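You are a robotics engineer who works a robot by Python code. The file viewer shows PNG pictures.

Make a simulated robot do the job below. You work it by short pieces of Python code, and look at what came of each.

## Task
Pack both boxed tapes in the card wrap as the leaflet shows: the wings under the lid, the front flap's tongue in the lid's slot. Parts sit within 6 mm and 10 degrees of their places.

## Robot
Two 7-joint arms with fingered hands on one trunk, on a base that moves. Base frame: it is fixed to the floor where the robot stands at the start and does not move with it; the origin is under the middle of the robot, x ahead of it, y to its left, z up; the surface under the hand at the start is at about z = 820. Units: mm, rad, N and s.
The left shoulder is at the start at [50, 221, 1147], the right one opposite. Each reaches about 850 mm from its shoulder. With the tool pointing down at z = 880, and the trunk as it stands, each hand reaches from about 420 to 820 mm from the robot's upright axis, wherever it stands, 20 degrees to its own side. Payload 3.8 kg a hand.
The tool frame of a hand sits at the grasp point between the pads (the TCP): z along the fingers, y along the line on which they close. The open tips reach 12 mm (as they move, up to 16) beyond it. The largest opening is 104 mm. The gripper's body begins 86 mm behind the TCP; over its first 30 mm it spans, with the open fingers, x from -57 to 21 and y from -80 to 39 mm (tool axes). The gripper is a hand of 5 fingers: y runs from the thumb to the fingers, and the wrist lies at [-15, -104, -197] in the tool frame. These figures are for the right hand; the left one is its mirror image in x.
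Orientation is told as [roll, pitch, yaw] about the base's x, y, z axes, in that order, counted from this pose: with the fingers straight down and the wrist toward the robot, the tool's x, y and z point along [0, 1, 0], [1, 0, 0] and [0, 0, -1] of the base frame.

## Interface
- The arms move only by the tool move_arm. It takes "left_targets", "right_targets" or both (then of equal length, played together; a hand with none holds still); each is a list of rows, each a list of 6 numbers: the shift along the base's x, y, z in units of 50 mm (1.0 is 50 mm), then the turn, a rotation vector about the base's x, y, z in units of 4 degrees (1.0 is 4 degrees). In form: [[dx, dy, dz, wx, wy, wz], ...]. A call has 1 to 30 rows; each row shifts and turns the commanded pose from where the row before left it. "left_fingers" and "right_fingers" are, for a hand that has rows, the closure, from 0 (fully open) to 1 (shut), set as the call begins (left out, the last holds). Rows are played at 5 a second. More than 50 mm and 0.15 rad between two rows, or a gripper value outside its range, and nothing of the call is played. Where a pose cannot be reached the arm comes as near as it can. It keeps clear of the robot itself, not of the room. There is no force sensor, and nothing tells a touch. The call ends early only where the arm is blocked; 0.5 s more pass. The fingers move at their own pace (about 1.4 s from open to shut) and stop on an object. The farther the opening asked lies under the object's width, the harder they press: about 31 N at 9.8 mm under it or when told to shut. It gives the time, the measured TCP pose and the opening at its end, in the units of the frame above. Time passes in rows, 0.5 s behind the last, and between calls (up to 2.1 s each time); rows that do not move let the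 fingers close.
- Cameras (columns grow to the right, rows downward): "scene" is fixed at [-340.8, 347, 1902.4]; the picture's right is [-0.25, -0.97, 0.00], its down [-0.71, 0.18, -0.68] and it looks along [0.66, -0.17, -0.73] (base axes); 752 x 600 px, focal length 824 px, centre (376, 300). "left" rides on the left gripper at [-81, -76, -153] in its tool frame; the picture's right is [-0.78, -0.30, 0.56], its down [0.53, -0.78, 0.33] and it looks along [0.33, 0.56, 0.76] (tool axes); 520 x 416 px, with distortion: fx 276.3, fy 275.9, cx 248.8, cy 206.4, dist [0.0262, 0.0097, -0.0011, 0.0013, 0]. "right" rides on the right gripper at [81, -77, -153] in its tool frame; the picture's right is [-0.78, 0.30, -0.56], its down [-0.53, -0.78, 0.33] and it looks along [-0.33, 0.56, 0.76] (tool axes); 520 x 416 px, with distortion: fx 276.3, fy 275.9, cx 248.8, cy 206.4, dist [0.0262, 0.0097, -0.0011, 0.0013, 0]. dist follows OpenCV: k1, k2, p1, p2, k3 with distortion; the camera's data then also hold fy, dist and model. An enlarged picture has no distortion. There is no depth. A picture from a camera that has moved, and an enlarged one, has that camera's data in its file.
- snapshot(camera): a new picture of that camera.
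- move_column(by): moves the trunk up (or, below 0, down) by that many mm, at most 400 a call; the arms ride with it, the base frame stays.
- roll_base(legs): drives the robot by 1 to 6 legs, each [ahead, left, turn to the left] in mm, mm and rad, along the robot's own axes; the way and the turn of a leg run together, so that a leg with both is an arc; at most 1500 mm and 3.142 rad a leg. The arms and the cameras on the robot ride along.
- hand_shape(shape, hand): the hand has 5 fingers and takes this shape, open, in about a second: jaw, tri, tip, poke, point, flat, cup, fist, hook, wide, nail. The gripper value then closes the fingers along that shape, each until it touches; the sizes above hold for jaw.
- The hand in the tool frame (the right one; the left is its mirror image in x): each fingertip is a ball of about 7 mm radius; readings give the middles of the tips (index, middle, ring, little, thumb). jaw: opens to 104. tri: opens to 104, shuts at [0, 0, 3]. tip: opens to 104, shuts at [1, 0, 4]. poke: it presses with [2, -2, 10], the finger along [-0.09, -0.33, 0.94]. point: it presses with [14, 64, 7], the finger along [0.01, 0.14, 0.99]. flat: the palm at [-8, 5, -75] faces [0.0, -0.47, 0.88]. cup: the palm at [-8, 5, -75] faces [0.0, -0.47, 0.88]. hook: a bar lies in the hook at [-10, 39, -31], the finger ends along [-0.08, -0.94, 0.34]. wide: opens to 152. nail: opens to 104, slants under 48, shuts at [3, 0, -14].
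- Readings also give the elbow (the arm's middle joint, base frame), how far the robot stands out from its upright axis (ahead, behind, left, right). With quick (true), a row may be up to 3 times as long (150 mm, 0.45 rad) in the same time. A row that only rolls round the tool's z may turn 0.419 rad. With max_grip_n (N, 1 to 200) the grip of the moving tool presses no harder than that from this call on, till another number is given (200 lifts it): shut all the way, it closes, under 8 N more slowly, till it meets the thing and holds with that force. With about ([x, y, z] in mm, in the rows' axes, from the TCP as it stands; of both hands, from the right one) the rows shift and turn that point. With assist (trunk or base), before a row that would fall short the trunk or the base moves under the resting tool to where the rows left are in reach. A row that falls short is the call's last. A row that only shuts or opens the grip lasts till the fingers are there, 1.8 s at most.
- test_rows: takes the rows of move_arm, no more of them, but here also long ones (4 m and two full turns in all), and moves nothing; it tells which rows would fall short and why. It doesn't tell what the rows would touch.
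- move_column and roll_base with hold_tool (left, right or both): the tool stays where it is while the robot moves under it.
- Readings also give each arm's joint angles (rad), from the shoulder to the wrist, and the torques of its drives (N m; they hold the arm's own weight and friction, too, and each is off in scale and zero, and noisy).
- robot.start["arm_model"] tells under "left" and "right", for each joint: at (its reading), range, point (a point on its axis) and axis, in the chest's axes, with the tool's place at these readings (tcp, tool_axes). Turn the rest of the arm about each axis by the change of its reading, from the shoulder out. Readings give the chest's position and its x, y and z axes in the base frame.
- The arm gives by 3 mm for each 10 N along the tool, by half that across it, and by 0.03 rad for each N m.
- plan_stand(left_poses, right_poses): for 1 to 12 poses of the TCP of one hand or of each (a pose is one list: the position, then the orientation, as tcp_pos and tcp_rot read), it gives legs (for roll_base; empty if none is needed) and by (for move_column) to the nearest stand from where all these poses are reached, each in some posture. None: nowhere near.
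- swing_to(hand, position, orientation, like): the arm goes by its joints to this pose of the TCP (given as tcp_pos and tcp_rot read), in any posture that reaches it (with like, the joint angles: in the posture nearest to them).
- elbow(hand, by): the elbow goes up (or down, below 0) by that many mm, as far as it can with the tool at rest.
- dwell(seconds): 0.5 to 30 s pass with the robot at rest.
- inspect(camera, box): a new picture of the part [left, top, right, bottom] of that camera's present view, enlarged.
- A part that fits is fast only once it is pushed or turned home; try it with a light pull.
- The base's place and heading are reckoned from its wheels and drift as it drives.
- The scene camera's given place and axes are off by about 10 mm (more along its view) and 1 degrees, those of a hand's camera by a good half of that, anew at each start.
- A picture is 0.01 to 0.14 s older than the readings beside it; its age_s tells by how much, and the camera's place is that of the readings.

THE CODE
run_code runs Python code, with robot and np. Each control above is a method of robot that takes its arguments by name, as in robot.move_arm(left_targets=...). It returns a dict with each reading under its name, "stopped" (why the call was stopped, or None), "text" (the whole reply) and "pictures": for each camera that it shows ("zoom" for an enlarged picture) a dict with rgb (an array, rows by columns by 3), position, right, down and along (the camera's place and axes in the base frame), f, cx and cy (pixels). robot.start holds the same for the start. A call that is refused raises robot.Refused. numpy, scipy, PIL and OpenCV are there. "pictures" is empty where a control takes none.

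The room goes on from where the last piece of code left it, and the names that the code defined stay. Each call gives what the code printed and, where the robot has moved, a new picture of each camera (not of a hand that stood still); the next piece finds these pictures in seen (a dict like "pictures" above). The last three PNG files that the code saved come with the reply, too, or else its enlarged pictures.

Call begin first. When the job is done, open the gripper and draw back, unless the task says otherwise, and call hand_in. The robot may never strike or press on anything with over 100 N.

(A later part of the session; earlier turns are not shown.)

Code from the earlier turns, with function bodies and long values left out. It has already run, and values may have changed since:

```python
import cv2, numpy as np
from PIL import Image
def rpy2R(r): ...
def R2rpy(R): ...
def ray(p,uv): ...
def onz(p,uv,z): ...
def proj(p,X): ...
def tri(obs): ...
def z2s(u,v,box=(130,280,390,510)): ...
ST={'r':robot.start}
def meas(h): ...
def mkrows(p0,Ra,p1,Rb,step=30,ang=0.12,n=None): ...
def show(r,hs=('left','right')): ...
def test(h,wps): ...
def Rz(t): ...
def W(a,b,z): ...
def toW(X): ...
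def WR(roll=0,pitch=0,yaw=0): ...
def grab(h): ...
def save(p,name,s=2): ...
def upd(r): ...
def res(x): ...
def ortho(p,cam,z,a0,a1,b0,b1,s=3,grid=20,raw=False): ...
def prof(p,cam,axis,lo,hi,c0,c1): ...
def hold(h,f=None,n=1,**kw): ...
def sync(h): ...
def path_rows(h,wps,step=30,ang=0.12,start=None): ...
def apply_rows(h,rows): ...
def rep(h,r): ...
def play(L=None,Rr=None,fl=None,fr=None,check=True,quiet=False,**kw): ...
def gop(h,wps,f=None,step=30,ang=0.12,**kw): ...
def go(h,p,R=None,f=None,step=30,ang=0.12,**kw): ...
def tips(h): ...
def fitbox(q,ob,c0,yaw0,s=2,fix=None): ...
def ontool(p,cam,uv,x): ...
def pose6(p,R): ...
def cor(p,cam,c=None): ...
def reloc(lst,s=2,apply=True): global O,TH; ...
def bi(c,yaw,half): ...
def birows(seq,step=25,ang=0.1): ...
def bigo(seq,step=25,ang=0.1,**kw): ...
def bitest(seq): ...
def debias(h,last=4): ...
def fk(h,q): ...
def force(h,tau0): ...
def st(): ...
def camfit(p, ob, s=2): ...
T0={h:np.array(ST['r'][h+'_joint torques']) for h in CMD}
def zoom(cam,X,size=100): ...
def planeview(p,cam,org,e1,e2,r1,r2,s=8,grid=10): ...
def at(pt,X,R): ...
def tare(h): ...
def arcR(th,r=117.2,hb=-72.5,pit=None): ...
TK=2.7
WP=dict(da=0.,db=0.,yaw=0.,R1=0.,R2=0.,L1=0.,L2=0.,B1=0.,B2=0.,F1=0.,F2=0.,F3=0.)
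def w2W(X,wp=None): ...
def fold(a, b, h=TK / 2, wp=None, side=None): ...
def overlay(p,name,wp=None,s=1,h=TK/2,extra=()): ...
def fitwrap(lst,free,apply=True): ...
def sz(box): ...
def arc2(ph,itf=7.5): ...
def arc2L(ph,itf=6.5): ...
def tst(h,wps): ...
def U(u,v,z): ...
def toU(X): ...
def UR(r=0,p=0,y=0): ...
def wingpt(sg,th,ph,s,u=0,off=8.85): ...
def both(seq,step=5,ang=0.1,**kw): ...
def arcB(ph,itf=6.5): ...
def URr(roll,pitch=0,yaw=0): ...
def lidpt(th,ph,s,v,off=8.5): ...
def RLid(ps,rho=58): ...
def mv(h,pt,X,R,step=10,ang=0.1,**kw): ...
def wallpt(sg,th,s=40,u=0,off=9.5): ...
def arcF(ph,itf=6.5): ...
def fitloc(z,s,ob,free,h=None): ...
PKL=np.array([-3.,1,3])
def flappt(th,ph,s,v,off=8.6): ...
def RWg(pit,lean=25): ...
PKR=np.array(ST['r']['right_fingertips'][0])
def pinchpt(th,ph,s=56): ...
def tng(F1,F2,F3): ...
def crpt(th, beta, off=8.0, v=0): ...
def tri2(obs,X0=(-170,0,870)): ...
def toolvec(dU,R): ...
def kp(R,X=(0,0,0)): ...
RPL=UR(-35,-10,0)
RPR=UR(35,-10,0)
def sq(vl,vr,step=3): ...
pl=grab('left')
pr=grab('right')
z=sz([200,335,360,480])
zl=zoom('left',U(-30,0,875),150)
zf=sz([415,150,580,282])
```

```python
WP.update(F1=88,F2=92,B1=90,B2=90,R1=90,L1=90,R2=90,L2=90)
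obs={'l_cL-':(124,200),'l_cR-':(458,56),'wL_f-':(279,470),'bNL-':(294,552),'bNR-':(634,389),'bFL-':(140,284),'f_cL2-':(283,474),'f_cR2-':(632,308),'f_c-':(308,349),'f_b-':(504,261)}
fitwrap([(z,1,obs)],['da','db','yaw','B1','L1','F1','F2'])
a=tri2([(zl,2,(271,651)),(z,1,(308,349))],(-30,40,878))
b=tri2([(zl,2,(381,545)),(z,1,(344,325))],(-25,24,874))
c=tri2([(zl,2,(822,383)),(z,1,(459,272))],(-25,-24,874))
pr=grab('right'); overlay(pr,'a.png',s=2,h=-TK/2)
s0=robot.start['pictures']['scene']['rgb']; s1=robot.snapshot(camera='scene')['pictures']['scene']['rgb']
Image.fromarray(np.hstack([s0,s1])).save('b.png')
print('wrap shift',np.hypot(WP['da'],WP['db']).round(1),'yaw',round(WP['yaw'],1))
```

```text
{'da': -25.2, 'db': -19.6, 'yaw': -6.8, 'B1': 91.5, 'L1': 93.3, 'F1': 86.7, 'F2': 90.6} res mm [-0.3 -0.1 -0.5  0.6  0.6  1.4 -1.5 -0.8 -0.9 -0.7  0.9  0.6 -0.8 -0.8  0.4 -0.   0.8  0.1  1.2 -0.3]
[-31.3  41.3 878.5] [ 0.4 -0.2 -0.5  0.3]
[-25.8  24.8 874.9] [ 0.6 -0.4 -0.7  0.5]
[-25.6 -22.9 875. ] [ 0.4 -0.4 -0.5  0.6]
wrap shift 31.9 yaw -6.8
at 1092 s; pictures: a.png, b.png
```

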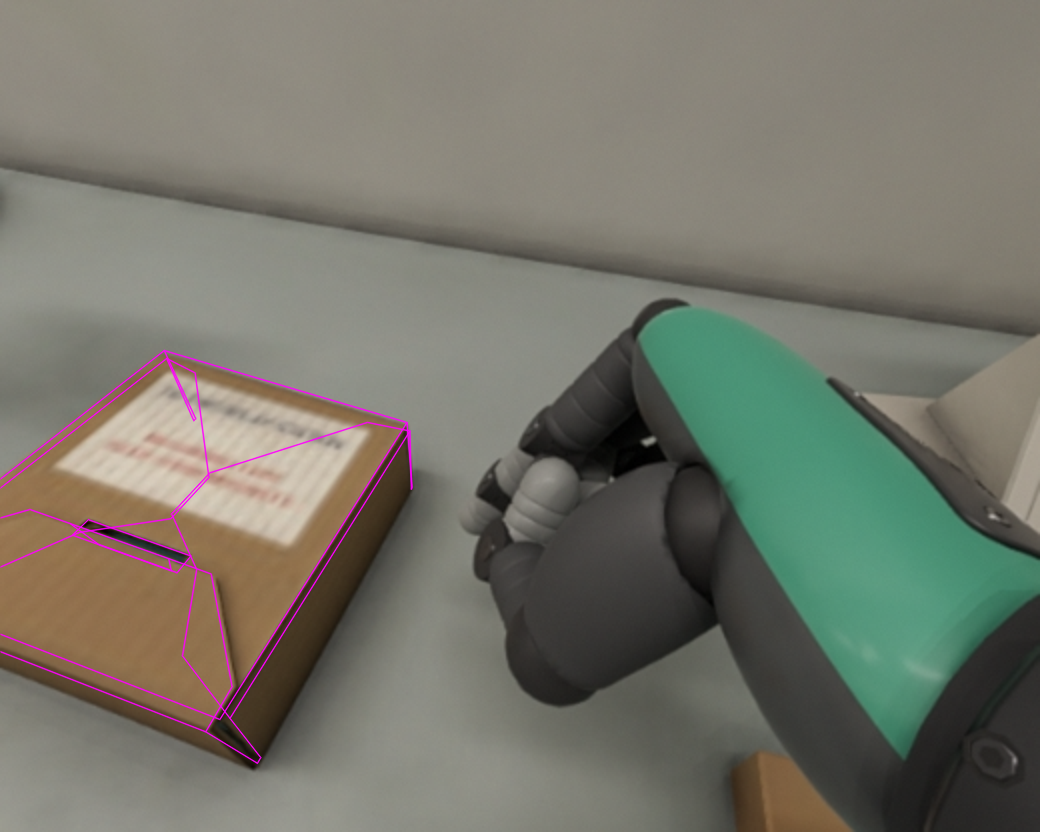

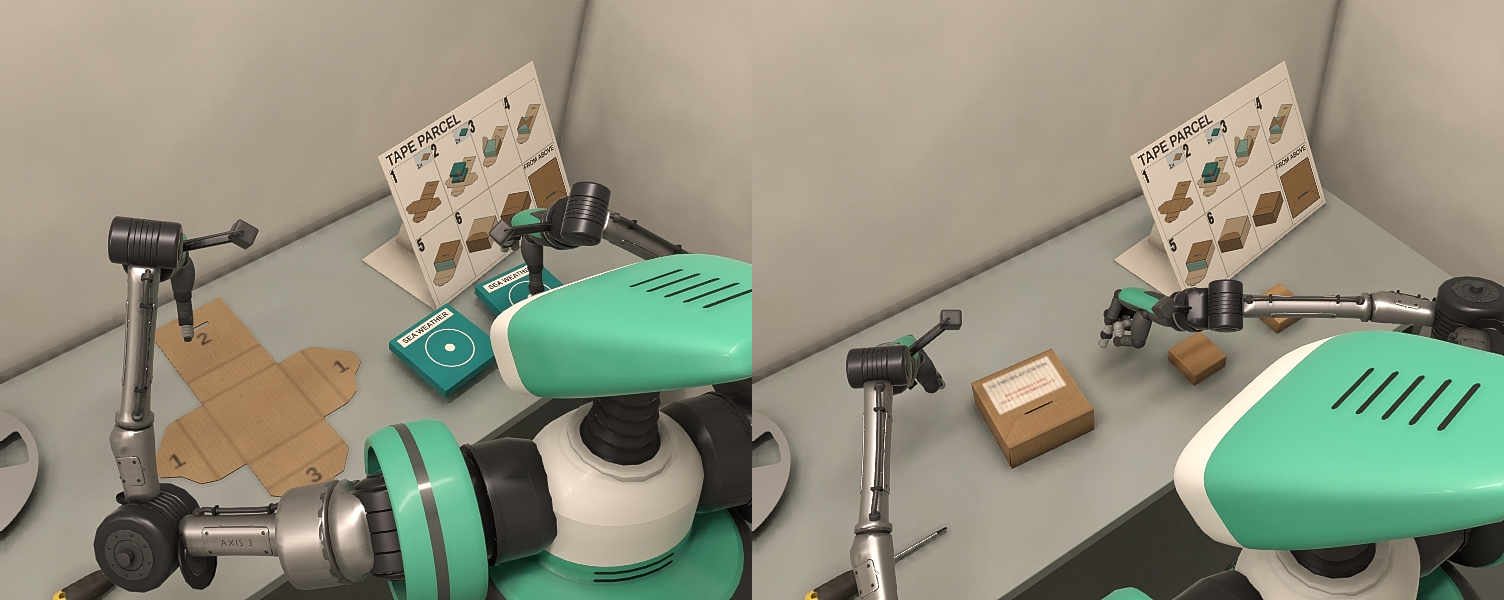

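```python
RL=UR(-15,-10,0); RR=UR(15,-10,0)
tst('left',[at(PKL,U(-50,200,1030),RL)]); tst('right',[at(PKR,U(-70,-190,1030),RR)])
both([(at(PKL,U(-50,200,1030),RL),at(PKR,U(-70,-190,1030),RR))],step=20,quiet=True)
for h in ['left','right']:
    upd(robot.hand_shape(shape='jaw',hand=h)); r=hold(h,0.0,2,max_grip_n=200)
upd(robot.dwell(seconds=15))
print(ST['r']['left_gripper_width'],ST['r']['right_gripper_width'],[toU(tips(h)[0]).round(0) for h in ['left','right']])
z2=sz([200,335,360,480]); save(z2,'c.png',1)
print('mean picture change',np.abs(z2['rgb'].astype(float)-z['rgb'])[150:500,150:600].mean().round(2))
```

```text
every row is in reach
every row is in reach
101.3 99.2 [array([   6.,  196., 1040.]), array([ -12., -186., 1042.])]
mean picture change 3.31
at 1113 s; pictures: scene, right, left, c.png
```

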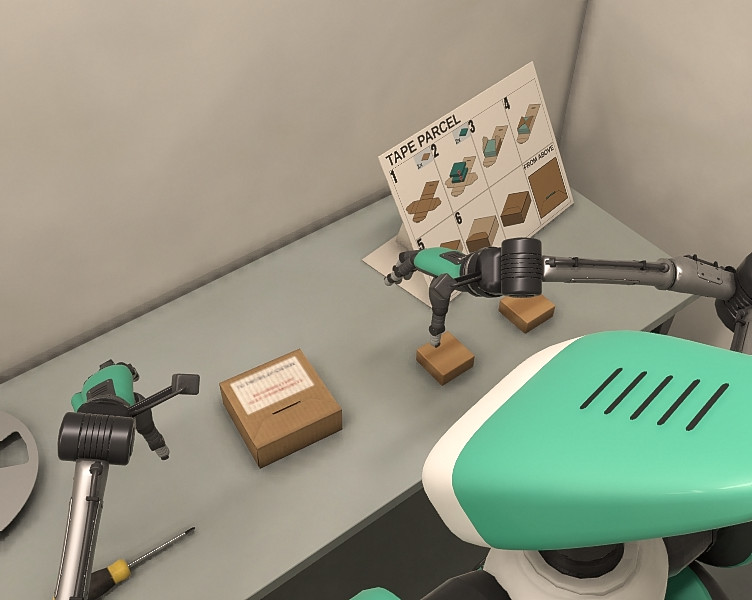

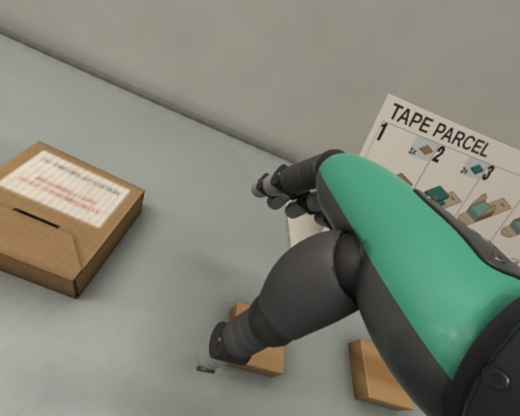

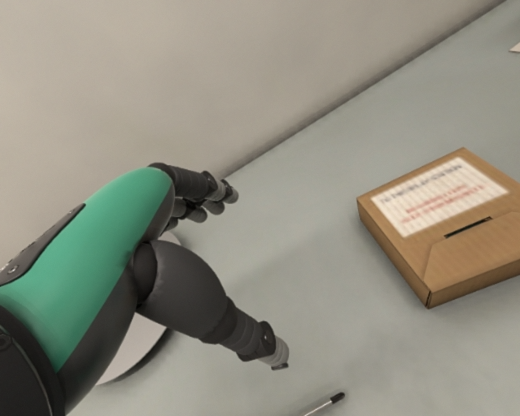

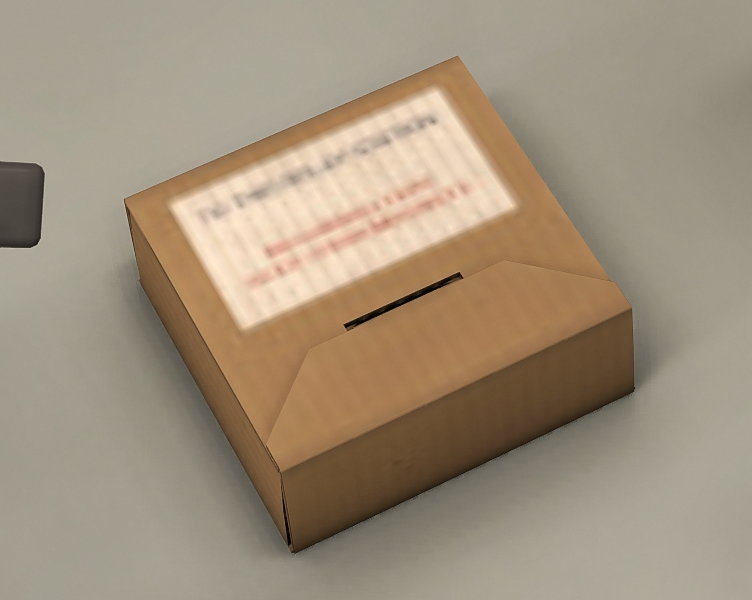

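Request:
hand_in()

```text
Handed in.
```

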